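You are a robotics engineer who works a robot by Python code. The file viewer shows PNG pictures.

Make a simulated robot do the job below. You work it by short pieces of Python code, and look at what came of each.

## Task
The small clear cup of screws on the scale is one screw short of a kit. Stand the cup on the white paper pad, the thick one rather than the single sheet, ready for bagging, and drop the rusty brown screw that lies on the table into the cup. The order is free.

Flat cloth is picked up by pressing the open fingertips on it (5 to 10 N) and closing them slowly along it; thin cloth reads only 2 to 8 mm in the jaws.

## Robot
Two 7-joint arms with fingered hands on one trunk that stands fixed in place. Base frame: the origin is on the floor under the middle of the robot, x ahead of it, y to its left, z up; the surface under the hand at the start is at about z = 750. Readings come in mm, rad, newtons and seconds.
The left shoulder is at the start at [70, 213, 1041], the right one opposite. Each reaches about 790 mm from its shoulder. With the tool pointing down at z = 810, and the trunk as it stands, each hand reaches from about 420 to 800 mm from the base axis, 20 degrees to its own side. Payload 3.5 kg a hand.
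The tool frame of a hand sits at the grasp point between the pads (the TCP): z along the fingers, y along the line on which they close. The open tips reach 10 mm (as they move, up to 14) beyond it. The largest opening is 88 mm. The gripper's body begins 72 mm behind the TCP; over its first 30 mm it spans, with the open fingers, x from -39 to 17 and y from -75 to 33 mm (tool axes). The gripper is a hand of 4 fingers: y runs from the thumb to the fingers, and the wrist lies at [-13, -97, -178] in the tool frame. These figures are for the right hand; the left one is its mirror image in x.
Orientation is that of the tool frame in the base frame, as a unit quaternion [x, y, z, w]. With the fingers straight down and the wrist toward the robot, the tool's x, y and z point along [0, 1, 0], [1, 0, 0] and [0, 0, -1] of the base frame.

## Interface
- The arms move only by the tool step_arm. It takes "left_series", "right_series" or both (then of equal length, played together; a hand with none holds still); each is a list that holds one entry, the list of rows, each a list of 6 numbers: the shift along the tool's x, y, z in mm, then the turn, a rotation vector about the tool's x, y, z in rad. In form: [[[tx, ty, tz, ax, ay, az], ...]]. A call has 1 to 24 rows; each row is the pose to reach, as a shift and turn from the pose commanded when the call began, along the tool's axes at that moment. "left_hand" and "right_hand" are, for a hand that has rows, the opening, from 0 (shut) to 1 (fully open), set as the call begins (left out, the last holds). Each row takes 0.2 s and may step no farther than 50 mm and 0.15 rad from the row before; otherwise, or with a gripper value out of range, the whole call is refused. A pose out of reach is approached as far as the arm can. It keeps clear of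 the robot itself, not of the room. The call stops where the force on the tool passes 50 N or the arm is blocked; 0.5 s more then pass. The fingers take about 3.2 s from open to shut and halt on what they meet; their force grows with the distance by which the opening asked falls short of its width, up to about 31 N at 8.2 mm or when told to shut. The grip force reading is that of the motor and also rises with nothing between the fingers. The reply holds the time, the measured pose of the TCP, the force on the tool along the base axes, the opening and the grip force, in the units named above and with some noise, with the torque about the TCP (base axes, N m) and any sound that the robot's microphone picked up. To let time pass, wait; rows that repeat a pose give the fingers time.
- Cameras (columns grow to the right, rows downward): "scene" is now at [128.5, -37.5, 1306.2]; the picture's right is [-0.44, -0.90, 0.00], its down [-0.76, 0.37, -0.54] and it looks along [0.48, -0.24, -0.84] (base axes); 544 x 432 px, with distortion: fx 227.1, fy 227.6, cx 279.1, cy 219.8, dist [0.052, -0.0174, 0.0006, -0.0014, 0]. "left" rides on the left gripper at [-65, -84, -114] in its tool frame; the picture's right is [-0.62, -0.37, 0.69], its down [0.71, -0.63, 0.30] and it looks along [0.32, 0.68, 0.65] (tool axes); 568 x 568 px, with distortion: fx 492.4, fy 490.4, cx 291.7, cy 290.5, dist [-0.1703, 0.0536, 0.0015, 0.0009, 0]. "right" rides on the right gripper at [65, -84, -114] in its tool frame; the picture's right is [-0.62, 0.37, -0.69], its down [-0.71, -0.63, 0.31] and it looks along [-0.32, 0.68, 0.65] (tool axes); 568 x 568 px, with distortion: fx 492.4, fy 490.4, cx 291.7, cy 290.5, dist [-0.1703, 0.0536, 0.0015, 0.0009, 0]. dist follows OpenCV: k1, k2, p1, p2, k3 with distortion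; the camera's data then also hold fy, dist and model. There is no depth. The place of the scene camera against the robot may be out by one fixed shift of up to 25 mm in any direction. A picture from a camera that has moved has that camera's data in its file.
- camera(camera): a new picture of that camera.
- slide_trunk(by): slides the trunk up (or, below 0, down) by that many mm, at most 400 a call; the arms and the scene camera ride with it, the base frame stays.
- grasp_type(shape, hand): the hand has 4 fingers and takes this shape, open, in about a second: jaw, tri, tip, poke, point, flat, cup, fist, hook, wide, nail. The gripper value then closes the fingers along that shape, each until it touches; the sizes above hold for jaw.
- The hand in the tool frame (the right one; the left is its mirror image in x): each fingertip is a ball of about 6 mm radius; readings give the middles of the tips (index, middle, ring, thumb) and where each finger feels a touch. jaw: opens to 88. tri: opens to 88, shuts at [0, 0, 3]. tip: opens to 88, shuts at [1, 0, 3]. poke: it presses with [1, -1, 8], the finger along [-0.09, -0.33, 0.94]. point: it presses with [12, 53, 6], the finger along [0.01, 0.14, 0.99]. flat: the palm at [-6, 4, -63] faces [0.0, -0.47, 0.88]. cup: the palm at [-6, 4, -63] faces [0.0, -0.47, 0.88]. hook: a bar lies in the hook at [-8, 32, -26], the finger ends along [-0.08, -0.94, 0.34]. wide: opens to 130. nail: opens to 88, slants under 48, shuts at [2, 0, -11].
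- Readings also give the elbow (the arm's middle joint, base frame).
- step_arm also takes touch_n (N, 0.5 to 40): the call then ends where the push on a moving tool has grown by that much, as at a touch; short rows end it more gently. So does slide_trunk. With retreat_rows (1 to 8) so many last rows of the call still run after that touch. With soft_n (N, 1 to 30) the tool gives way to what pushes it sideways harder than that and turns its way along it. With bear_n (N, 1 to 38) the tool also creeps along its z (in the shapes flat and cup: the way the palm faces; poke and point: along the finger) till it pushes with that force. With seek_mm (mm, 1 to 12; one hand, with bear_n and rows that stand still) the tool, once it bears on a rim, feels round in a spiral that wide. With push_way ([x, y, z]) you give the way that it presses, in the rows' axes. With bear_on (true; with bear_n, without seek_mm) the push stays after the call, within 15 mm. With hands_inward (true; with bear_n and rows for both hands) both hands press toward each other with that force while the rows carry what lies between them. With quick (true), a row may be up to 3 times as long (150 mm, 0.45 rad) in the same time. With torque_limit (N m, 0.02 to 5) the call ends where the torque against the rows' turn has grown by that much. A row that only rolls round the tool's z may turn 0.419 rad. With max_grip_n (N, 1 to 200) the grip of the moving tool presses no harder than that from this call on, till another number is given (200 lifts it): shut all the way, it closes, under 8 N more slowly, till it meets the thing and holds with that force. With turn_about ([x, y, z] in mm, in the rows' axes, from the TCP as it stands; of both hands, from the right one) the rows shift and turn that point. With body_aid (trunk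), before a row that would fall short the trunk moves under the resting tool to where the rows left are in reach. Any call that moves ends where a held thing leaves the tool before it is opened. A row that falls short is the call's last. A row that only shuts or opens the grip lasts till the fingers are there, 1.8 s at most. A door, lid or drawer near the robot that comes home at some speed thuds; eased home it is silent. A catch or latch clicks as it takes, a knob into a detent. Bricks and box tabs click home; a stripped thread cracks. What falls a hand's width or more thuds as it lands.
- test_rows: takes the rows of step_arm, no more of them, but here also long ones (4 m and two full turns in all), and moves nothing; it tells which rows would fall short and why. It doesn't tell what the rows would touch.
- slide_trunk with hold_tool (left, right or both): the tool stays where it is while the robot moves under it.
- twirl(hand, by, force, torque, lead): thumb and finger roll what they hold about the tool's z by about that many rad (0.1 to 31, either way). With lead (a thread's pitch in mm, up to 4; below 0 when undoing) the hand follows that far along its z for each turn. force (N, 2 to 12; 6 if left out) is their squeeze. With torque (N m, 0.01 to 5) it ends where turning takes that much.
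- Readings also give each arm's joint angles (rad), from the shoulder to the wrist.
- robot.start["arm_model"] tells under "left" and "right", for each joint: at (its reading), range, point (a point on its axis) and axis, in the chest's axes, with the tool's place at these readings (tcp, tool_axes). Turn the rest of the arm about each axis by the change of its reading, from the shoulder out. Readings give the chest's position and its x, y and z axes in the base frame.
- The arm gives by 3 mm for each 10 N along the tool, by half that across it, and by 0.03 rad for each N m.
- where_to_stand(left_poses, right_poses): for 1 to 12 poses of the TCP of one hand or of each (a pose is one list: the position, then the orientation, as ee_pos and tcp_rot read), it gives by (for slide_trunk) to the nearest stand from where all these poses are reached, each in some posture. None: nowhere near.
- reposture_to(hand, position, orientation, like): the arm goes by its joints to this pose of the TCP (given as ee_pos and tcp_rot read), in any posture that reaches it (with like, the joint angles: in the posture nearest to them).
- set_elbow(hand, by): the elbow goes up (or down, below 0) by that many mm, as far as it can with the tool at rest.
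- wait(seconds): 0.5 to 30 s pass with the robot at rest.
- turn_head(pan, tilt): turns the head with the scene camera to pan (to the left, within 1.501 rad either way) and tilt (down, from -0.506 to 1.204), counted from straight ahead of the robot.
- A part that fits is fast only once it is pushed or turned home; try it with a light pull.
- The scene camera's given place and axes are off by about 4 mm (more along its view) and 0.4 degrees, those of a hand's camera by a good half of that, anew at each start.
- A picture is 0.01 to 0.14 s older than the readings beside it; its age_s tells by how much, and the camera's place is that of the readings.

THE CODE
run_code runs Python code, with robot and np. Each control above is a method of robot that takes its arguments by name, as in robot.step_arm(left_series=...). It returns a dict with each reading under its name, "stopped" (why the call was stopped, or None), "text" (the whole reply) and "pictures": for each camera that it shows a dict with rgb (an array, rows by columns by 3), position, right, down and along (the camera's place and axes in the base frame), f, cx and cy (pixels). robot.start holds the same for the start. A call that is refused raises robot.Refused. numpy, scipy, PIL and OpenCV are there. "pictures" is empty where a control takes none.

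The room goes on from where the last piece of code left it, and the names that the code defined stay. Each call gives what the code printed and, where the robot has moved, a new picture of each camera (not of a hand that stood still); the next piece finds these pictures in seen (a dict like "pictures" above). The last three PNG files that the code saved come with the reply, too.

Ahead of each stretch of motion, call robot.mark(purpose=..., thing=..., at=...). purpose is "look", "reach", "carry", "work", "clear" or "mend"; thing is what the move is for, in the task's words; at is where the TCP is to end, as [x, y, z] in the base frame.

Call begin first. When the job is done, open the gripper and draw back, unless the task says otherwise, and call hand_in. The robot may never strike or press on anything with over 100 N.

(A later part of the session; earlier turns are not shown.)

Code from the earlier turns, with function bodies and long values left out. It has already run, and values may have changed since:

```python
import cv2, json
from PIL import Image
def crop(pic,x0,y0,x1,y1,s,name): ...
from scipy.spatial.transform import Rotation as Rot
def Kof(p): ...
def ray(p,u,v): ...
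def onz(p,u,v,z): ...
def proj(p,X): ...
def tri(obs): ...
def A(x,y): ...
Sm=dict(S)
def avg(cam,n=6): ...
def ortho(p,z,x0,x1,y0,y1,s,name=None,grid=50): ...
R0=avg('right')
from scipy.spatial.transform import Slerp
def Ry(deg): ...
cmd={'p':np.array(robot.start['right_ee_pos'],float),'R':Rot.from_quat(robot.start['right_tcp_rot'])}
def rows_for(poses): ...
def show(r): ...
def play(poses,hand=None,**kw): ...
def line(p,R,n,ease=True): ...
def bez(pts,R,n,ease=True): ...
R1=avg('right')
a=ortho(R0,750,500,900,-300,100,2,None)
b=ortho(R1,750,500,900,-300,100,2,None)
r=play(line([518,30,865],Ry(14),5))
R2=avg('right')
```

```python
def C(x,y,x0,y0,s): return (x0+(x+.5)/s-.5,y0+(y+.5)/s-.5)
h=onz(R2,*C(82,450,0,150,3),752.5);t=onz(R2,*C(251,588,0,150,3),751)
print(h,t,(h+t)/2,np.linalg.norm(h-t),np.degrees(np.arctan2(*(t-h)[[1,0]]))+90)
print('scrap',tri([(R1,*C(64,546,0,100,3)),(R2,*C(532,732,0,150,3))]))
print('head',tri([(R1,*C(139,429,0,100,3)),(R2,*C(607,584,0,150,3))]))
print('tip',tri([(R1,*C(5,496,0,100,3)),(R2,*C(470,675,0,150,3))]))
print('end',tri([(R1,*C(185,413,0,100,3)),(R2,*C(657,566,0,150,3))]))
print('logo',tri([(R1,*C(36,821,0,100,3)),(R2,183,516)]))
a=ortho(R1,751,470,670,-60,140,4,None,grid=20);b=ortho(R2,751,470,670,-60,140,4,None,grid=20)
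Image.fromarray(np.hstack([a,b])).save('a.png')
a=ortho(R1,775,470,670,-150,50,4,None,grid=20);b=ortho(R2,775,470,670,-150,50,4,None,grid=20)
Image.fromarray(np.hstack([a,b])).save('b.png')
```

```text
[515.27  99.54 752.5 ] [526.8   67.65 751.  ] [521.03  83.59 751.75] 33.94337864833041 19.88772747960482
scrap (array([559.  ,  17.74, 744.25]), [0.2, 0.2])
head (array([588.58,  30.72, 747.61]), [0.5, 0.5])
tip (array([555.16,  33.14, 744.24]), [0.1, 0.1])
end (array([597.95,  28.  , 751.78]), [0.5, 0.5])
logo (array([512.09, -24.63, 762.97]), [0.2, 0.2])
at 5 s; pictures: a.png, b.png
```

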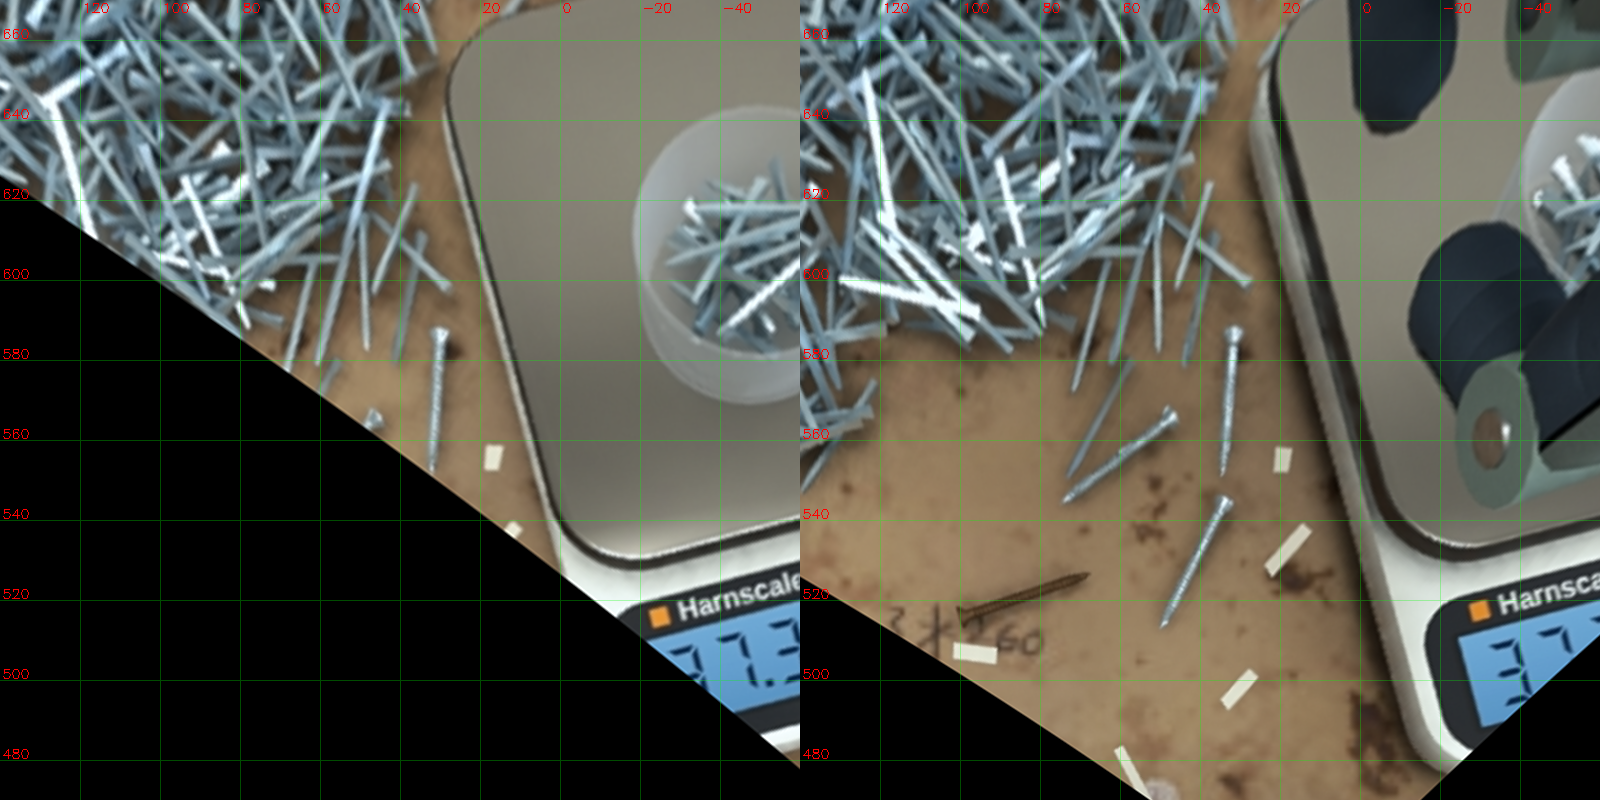

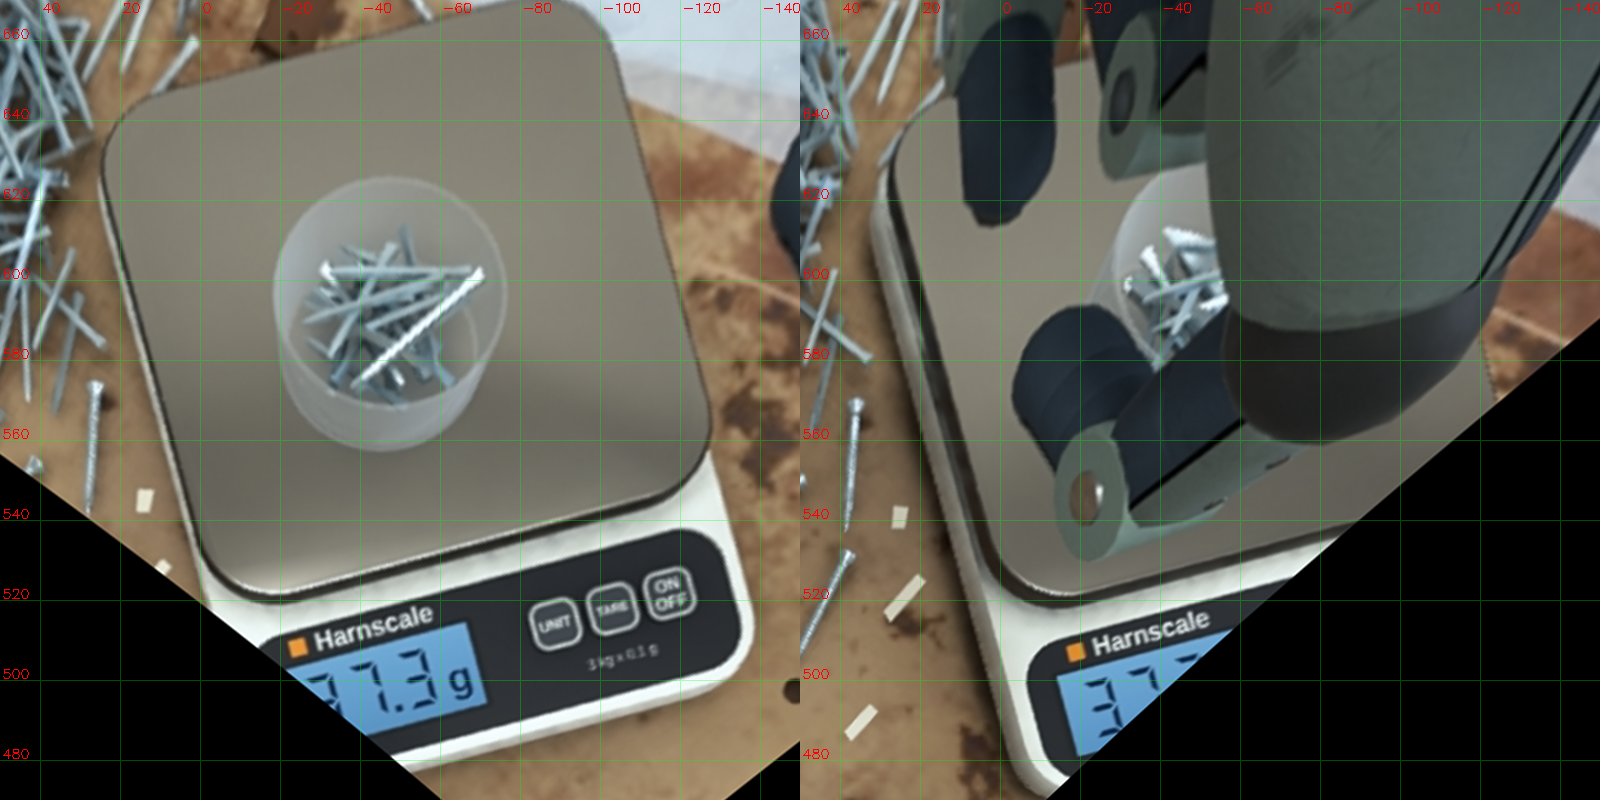

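```python
robot.mark(purpose='reach',thing='rusty brown screw',at=[522.7,83.5,772])
r=play(bez([[522,80,825],[522.7,83.5,772]],Ry(20),6),hand=0.2)
R3=avg('right');S3=avg('scene')
crop(R3,150,270,370,490,5,'a.png')
ortho(R3,749,480,600,10,130,8,'b.png',grid=10);
```

```text
stopped: None t 6.5
  ee_pos [523.2, 83.9, 770.4]
  tcp_rot [0.575, 0.818, 0.0, 0.001]
  force [1.2, 0.2, -0.1]
  moment [-0.01, -0.03, -0.01]
  grip_width 17.8
  grip_force 0.0
  fingertips [[2.2, 14.8, -9.4], [-6.7, -3.4, -40.8], [-21.0, -6.3, -46.5], [1.6, -14.5, -12.9]]
  joint angles [2.046, -0.194, 0.801, 1.567, 0.623, 0.18, -0.119]
  elbow [330.5, -135.8, 1152.8]
  | right_shape: nail
  | right joints allow a turn about the tool's z of: [0.524, -1.92]
  | trunk travel left (down, up): [-604.0, 236.0]
  | chest position: [4.0, 1.0, 1039.7]
at 6 s; pictures: scene, right, a.png, b.png
```

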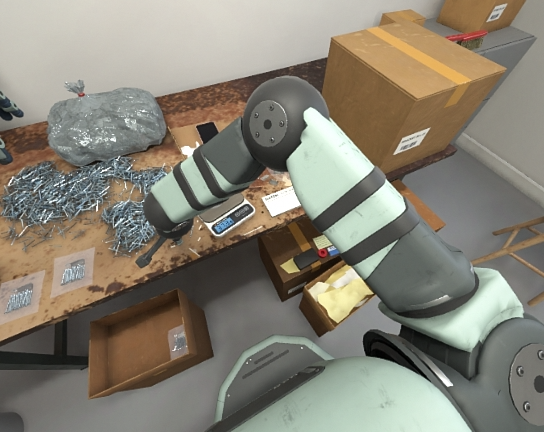

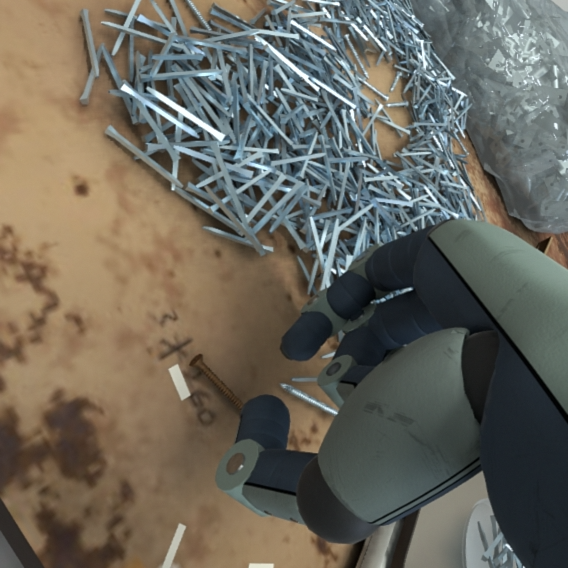

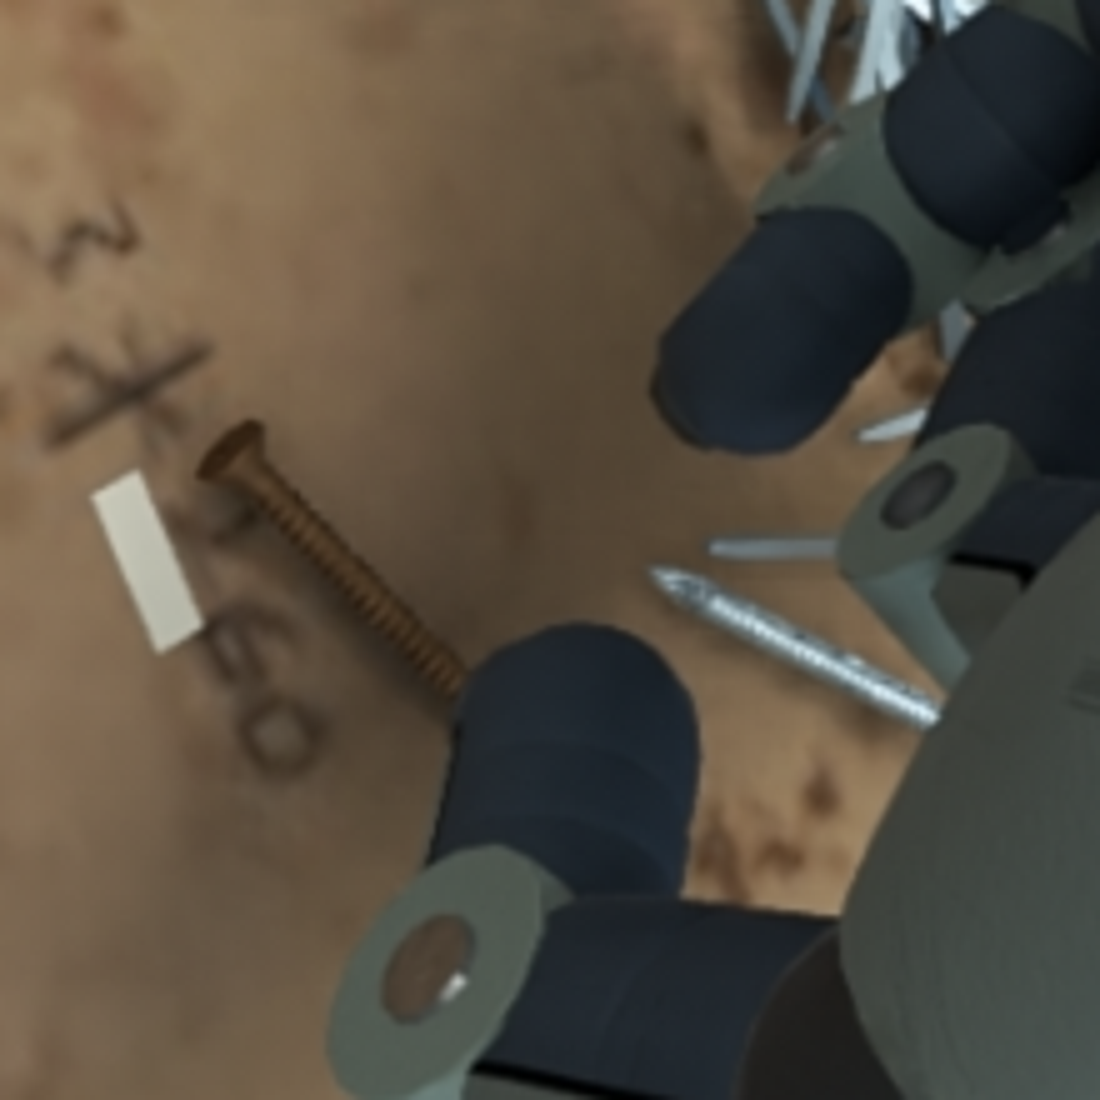

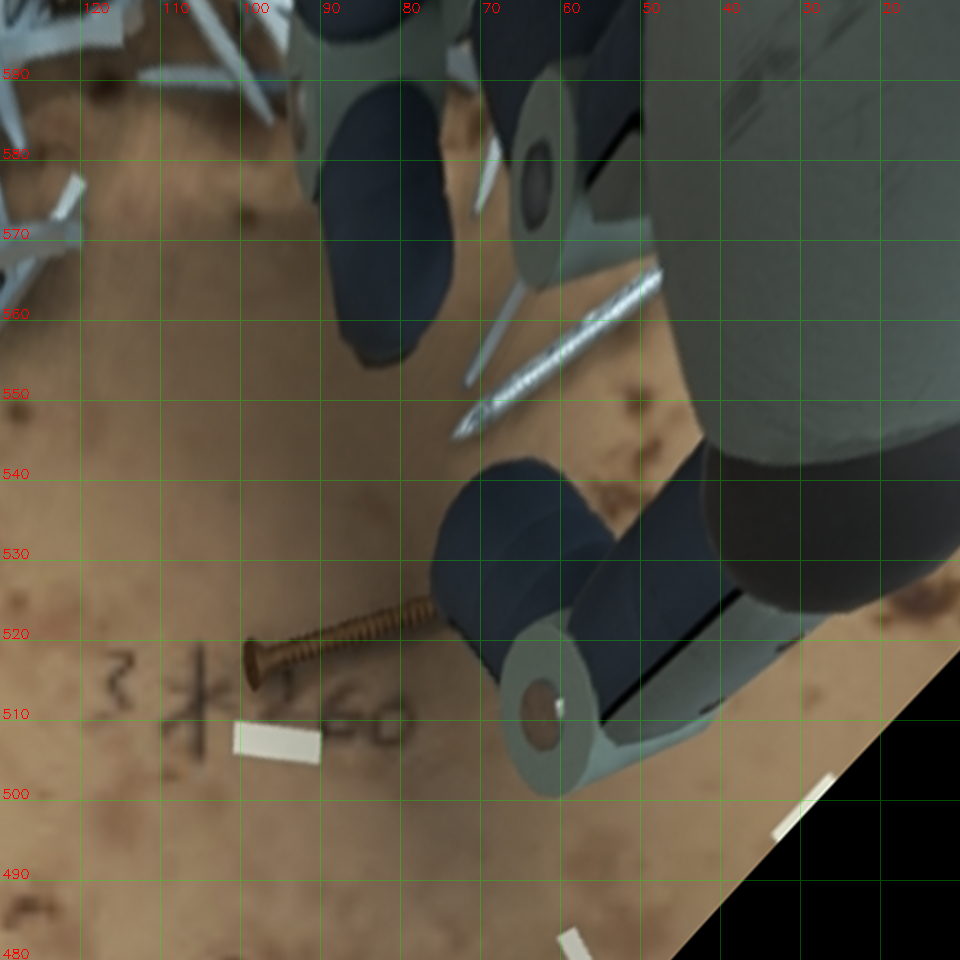

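```python
print('head',tri([(R2,*C(82,450,0,150,3)),(R3,*C(229,450,150,270,5))]))
print('scrap',tri([(R2,*C(44,497,0,150,3)),(R3,*C(148,560,150,270,5))]))
print('tip',tri([(R2,*C(311,500,0,150,3)),(R3,*C(650,570,150,270,5))]))
print(onz(R3,*C(229,450,150,270,5),752.5),onz(R3,*C(460,680,150,270,5),751.3))
def tips(r):
    Rm=Rot.from_quat(r['right_tcp_rot']);return np.array(r['right_ee_pos'])+Rm.apply(np.array(r['right_fingertips']))
T=tips(r);print(T,(T[0]+T[3])/2)
im=np.array(Image.open('a.png'))
for X in [T[0],T[3]]:
    u,v=proj(R3,X)[0];d=np.linalg.norm(X-R3['position'])
    cv2.circle(im,(int((u-150+.5)*5),int((v-270+.5)*5)),int(6/d*492*5),(255,0,0),1)
Image.fromarray(im).save('a.png')
```

```text
head (array([515.11,  99.25, 752.08]), [0.5, 0.5])
scrap (array([506.64,  95.95, 750.6 ]), [0.4, 0.4])
tip (array([544.54,  74.13, 750.3 ]), [0.4, 0.4])
[514.42  99.   752.5 ] [522.83  76.93 751.3 ]
[[536.37  90.99 779.81]
 [522.2   76.49 811.21]
 [524.31  62.06 816.93]
 [508.99  80.51 783.28]] [522.68  85.75 781.55]
at 6 s; pictures: a.png
```

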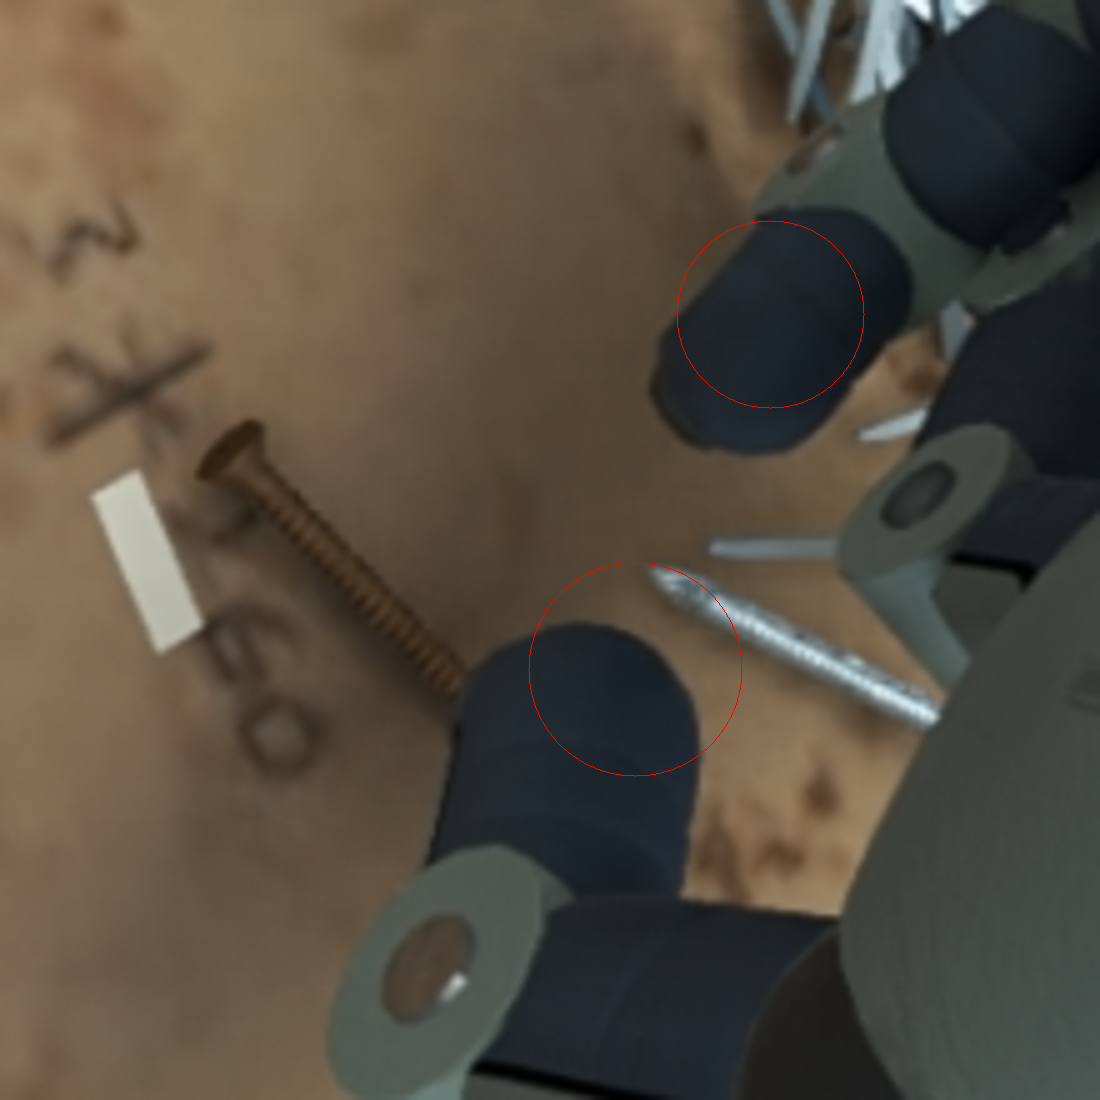

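```python
robot.mark(purpose='reach',thing='rusty brown screw',at=[522.2,83.3,748])
r=play(line([522.2,83.3,754.5],Ry(20),3))
r=play([(cmd['p'],cmd['R'])]*6,bear_n=3)
R4=avg('right',3)
crop(R4,150,270,370,490,5,'a.png')
```

```text
stopped: None t 7.4
  ee_pos [521.0, 84.6, 753.3]
  tcp_rot [0.575, 0.818, 0.0, 0.001]
  force [0.4, 0.2, 0.6]
  moment [0.0, -0.01, 0.0]
  grip_width 17.8
  grip_force 0.0
  fingertips [[2.2, 14.8, -9.4], [-6.7, -3.4, -40.8], [-21.0, -6.3, -46.5], [1.6, -14.5, -12.9]]
  joint angles [2.005, -0.206, 0.778, 1.555, 0.607, 0.211, -0.12]
  elbow [337.8, -133.1, 1141.2]
  | right_shape: nail
  | right joints allow a turn about the tool's z of: [0.524, -1.92]
  | trunk travel left (down, up): [-604.0, 236.0]
  | chest position: [3.8, 1.1, 1039.7]
stopped: None t 9.0
  ee_pos [522.7, 82.7, 747.8]
  tcp_rot [0.575, 0.818, 0.002, 0.001]
  force [0.1, 0.7, 0.3]
  moment [0.03, 0.0, 0.01]
  grip_width 17.8
  grip_force 0.1
  fingertips [[2.2, 14.8, -9.4], [-6.7, -3.4, -40.8], [-21.0, -6.3, -46.5], [1.6, -14.5, -12.9]]
  joint angles [1.988, -0.211, 0.768, 1.545, 0.6, 0.22, -0.124]
  elbow [337.3, -130.9, 1134.8]
  | right_mean force: [0.23, -0.38, 0.02]
  | right_shape: nail
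  | right joints allow a turn about the tool's z of: [0.698, -1.92]
  | trunk travel left (down, up): [-604.0, 236.0]
  | chest position: [3.8, 1.1, 1039.7]
at 9 s; pictures: scene, right, a.png
```

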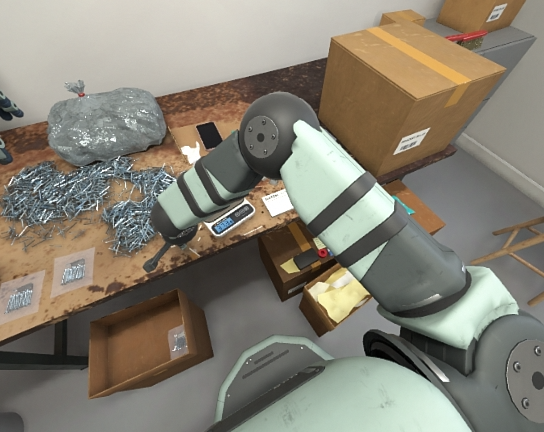

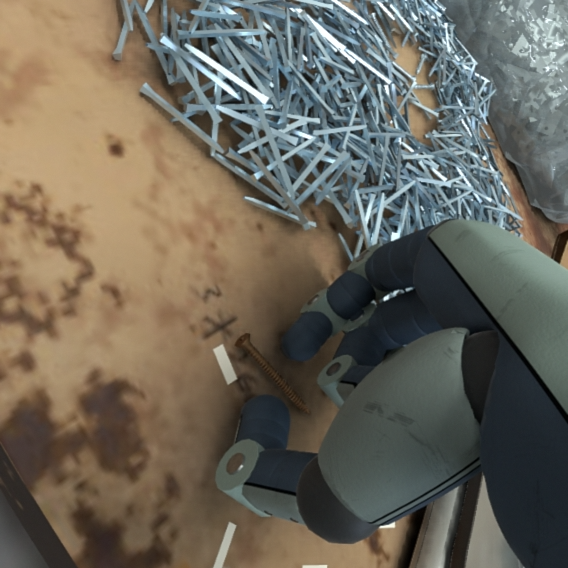

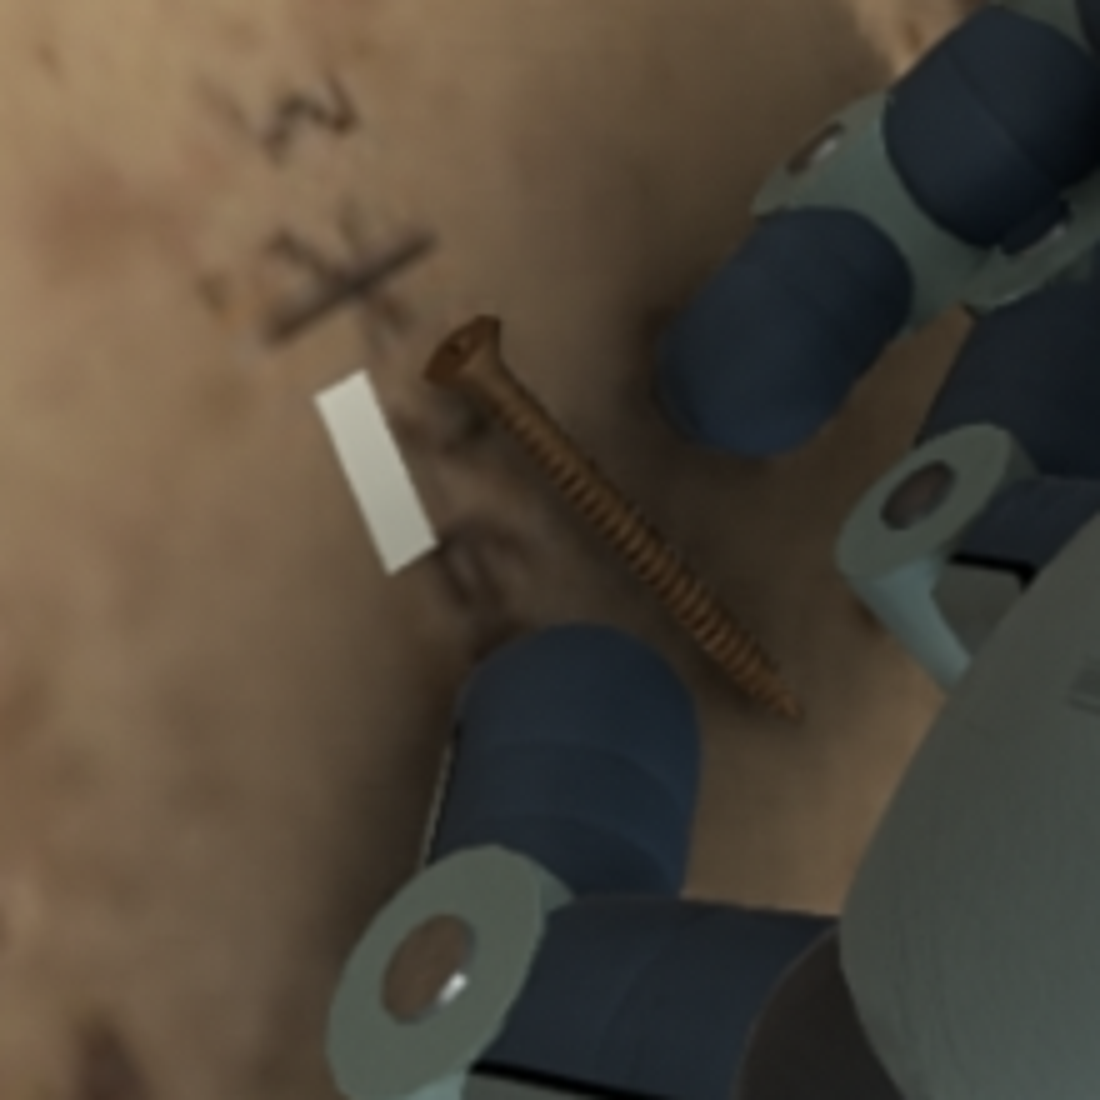

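```python
robot.mark(purpose='reach',thing='rusty brown screw',at=[522.5,83,745])
r=play([(cmd['p'],cmd['R'])]*6,bear_n=3)
```

```text
stopped: None t 10.7
  ee_pos [522.8, 83.1, 744.6]
  tcp_rot [0.576, 0.818, 0.004, 0.001]
  force [-0.5, -0.1, 4.3]
  moment [0.01, -0.08, 0.0]
  grip_width 17.4
  grip_force 0.1
  fingertips [[2.1, 14.8, -9.8], [-6.7, -3.4, -40.8], [-21.0, -6.3, -46.5], [1.8, -15.3, -11.4]]
  joint angles [1.981, -0.215, 0.764, 1.541, 0.597, 0.225, -0.124]
  elbow [341.0, -129.9, 1133.8]
  | right_mean force: [0.11, -0.2, 2.54]
  | right_shape: nail
  | right_touch: [[4.9, 9.9, -4.8], -, -, -]
  | right joints allow a turn about the tool's z of: [0.698, -1.92]
  | trunk travel left (down, up): [-604.0, 236.0]
  | chest position: [3.2, 0.9, 1039.8]
at 11 s; pictures: scene
```

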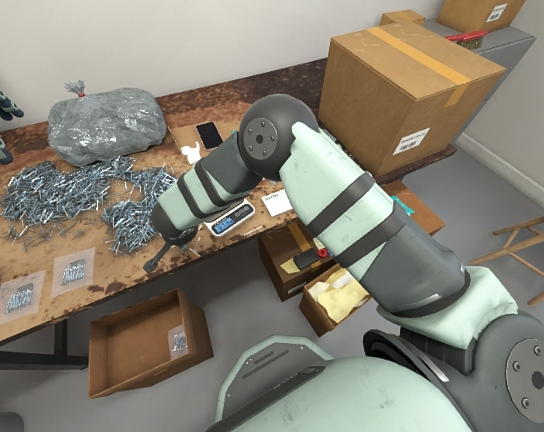

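```python
robot.mark(purpose='reach',thing='rusty brown screw',at=[522.8,83,744.6])
r=play([(cmd['p'],cmd['R'])]*5,hand=0,bear_n=3,max_grip_n=5)
R5=avg('right',3)
crop(R5,150,270,370,490,5,'a.png')
```

```text
stopped: None t 13.1
  ee_pos [522.6, 82.6, 744.3]
  tcp_rot [0.575, 0.818, 0.003, 0.001]
  force [0.7, -0.2, 4.3]
  moment [0.06, 0.03, 0.0]
  grip_width 0.0
  grip_force 4.7
  fingertips [[3.7, 3.1, -11.0], [-7.3, -3.3, -48.3], [-21.3, -5.1, -53.5], [1.4, -6.7, -11.5]]
  joint angles [1.983, -0.213, 0.764, 1.543, 0.597, 0.225, -0.124]
  elbow [341.0, -129.9, 1133.8]
  | right_mean force: [0.61, -0.64, 3.03]
  | right_shape: nail
  | right_touch: [[3.8, 1.3, -5.8], -, -, [2.0, -2.9, -7.6]]
  | right joints allow a turn about the tool's z of: [0.698, -1.92]
  | trunk travel left (down, up): [-604.0, 236.0]
  | chest position: [3.4, 0.9, 1039.8]
at 13 s; pictures: scene, right, a.png
```

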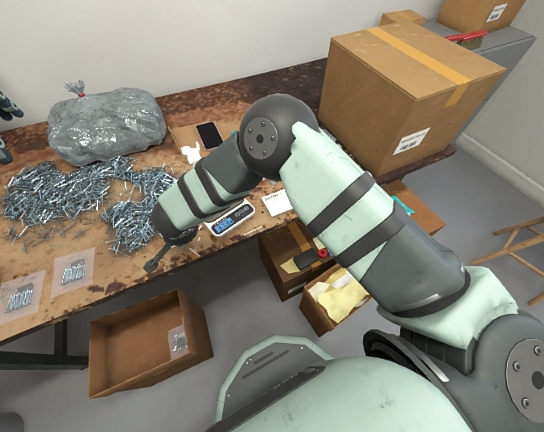

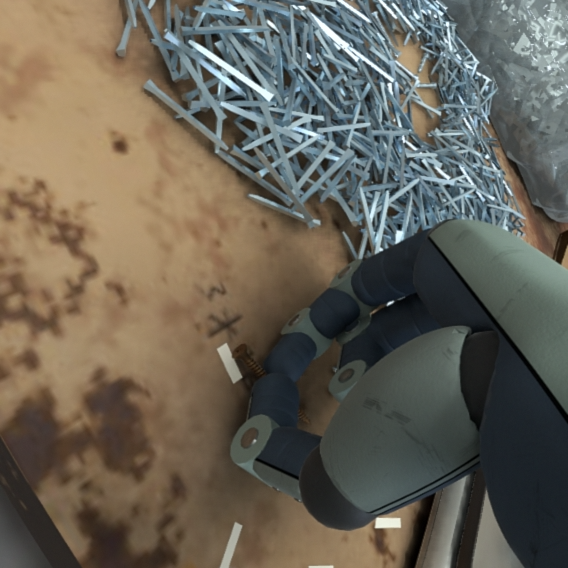

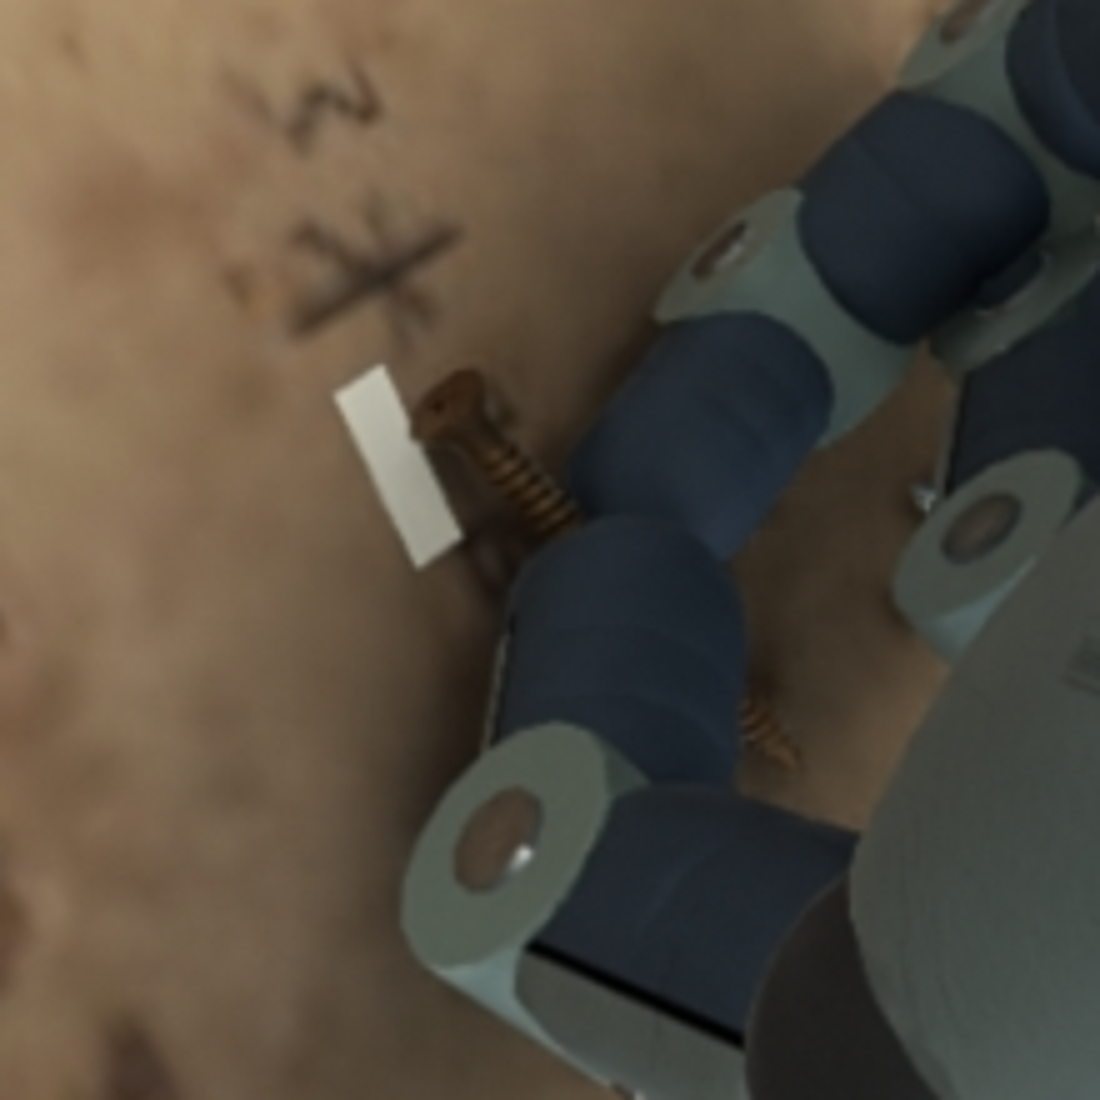

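```python
robot.mark(purpose='carry',thing='rusty brown screw',at=[522.6,82.6,792])
r=play(line(cmd['p']+[0,0,48],cmd['R'],6,ease=False))
R6=avg('right',4)
crop(R6,150,270,370,490,5,'a.png')
```

```text
stopped: None t 14.7
  ee_pos [522.3, 82.3, 791.6]
  tcp_rot [0.575, 0.818, 0.001, 0.001]
  force [0.4, 0.8, -0.1]
  moment [-0.01, -0.01, -0.04]
  grip_width 0.0
  grip_force 4.6
  fingertips [[3.9, 3.5, -9.8], [-7.3, -2.1, -47.2], [-21.3, -5.1, -53.5], [1.4, -6.7, -11.5]]
  joint angles [2.101, -0.176, 0.82, 1.597, 0.634, 0.147, -0.106]
  elbow [325.9, -137.7, 1168.9]
  | right_shape: nail
  | right_touch: [[2.5, -1.0, -7.4], -, -, [1.6, -3.2, -6.8]]
  | right joints allow a turn about the tool's z of: [0.349, -2.094]
  | trunk travel left (down, up): [-604.0, 236.0]
  | chest position: [3.6, 1.0, 1039.7]
at 15 s; pictures: scene, right, a.png
```

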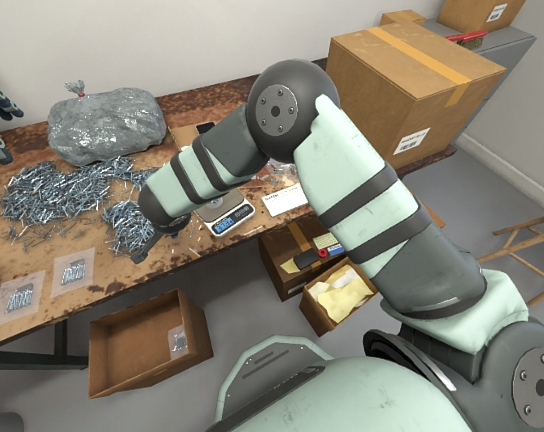

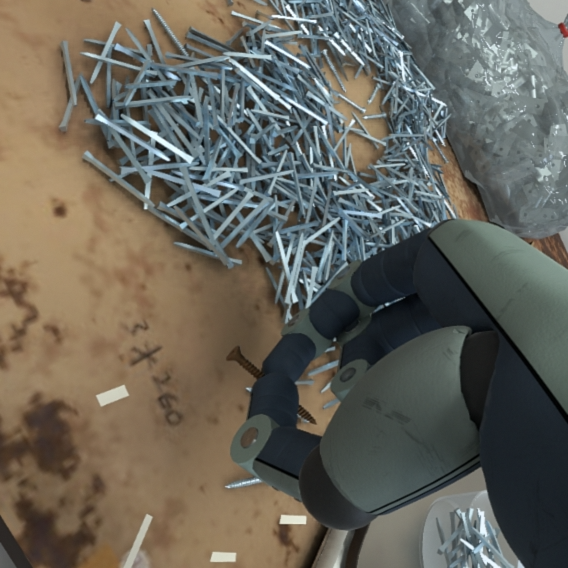

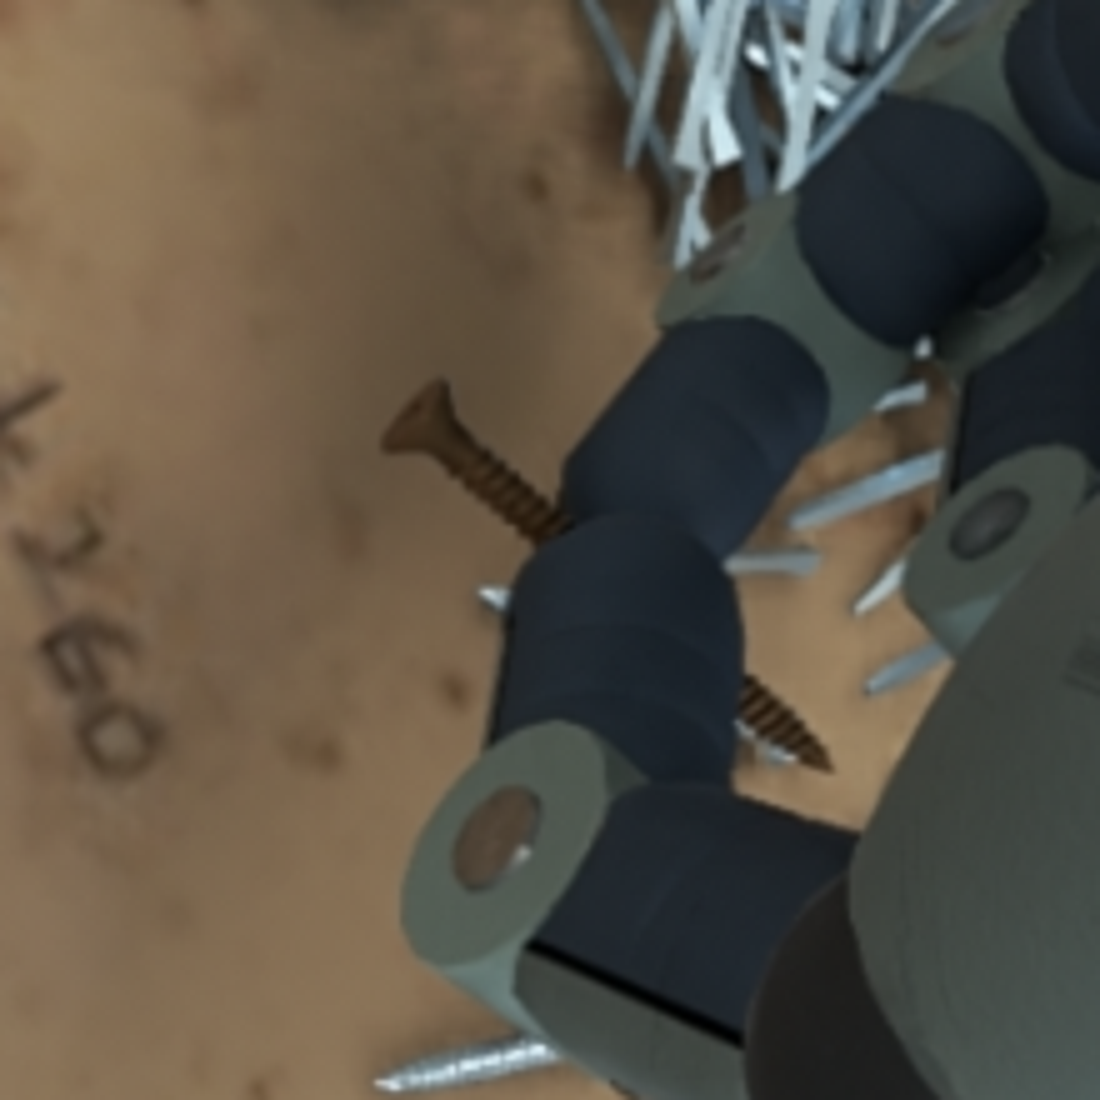

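```python
crop(R2,270,380,370,480,9,'a.png')
crop(R6,400,468,540,568,8,'b.png')
```

```text
at 15 s; pictures: a.png, b.png
```

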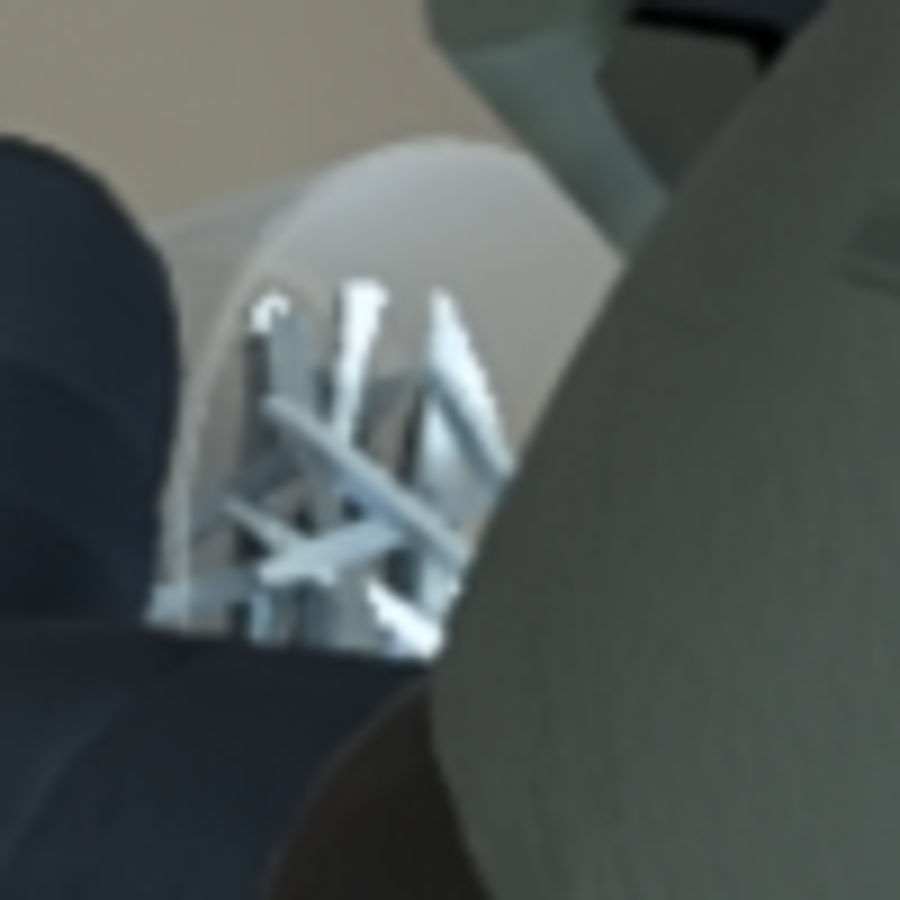

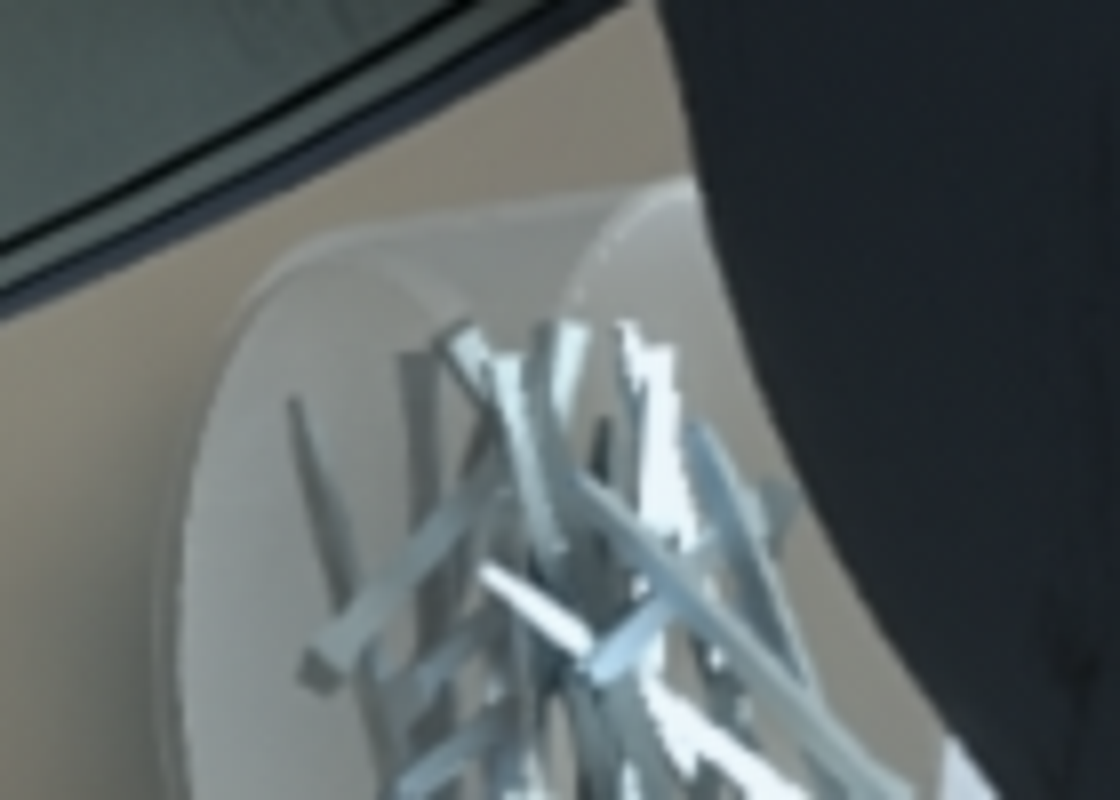

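```python
from scipy.optimize import least_squares
rim=[(R1,*C(x,y,70,260,8)) for x,y in [(530,123),(700,175),(830,305),(898,500),(860,660),(760,770),(620,812),(480,778),(380,705),(300,595),(260,440),(300,255),(400,160)]]
rim+=[(R2,*C(x,y,270,380,9)) for x,y in [(450,135),(350,160),(270,225),(205,340),(172,470),(172,580),(520,150)]]
rim+=[(R6,*C(x,y,400,468,8)) for x,y in [(685,178),(620,205),(565,290)]]
base=[(R1,*C(x,y,70,260,8)) for x,y in [(156,500),(180,630),(260,755),(380,832),(490,852),(200,345)]]
base+=[(R6,*C(x,y,400,468,8)) for x,y in [(320,238),(240,300),(180,430),(152,600),(165,780)]]
def res(q):
    out=[]
    for obs,z,rr in [(rim,q[2],q[3]),(base,q[4],q[5])]:
        for p,u,v in obs: out.append(np.linalg.norm(onz(p,u,v,z)[:2]-q[:2])-rr)
    return out
f=least_squares(res,[582,-44,800,26,772,25]);print(f.x,np.array(f.fun))
print(tri([(R1,*C(372,296,70,260,8)),(R2,*C(268,403,270,380,9)),(R6,*C(580,478,400,468,8))]))
print(tri([(R1,*C(522,260,70,260,8)),(R2,*C(365,290,270,380,9)),(R6,*C(563,328,400,468,8))]))
print(tri([(R1,*C(800,640,70,260,8)),(Sm,*C(582,226,160,170,10))]))
```

```text
[582.47 -44.88 797.4   27.18 776.64  25.95] [-0.34 -0.52 -0.5   0.21 -0.19 -0.13  0.12 -0.02 -0.26 -0.37 -0.61 -0.45
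 -0.63  0.89  0.88  0.9   0.76  0.72  0.24  0.66  0.4  -0.38 -1.39 -0.14
  0.1   0.36  0.28  0.24 -0.41 -0.31 -0.05  0.09  0.21 -0.36]
(array([575.81, -24.6 , 798.07]), [0.7, 1.1, 1.0])
(array([594.22, -29.61, 789.32]), [0.9, 0.9, 0.7])
(array([593.13, -66.37, 786.24]), [2.1, 2.1])
at 15 s; pictures: none, as the robot has not moved
```

```python
robot.mark(purpose='carry',thing='rusty brown screw',at=[584.5,-45,815])
r=play(bez([[528,70,835],[580,-38,845],[584.5,-45,815]],Ry(14),10))
R7=avg('right',5)
crop(R7,100,270,380,550,4,'a.png')
```

```text
stopped: None t 17.2
  ee_pos [584.8, -45.7, 814.2]
  tcp_rot [0.614, 0.789, -0.003, 0.002]
  force [-0.2, -0.1, 0.0]
  moment [0.0, 0.02, -0.02]
  grip_width 0.0
  grip_force 4.9
  fingertips [[2.7, 2.7, -11.1], [-7.3, -2.1, -47.2], [-20.4, -3.9, -54.0], [1.4, -6.7, -11.5]]
  joint angles [2.152, 0.105, 0.663, 1.614, 0.517, 0.077, -0.291]
  elbow [329.1, -226.0, 1183.4]
  | right_shape: nail
  | right_touch: [[0.6, -0.8, -5.8], -, -, [1.2, -3.3, -6.5]]
  | right joints allow a turn about the tool's z of: [1.222, -1.92]
  | trunk travel left (down, up): [-604.0, 236.0]
  | chest position: [2.8, 0.3, 1040.6]
at 17 s; pictures: scene, right, a.png
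```

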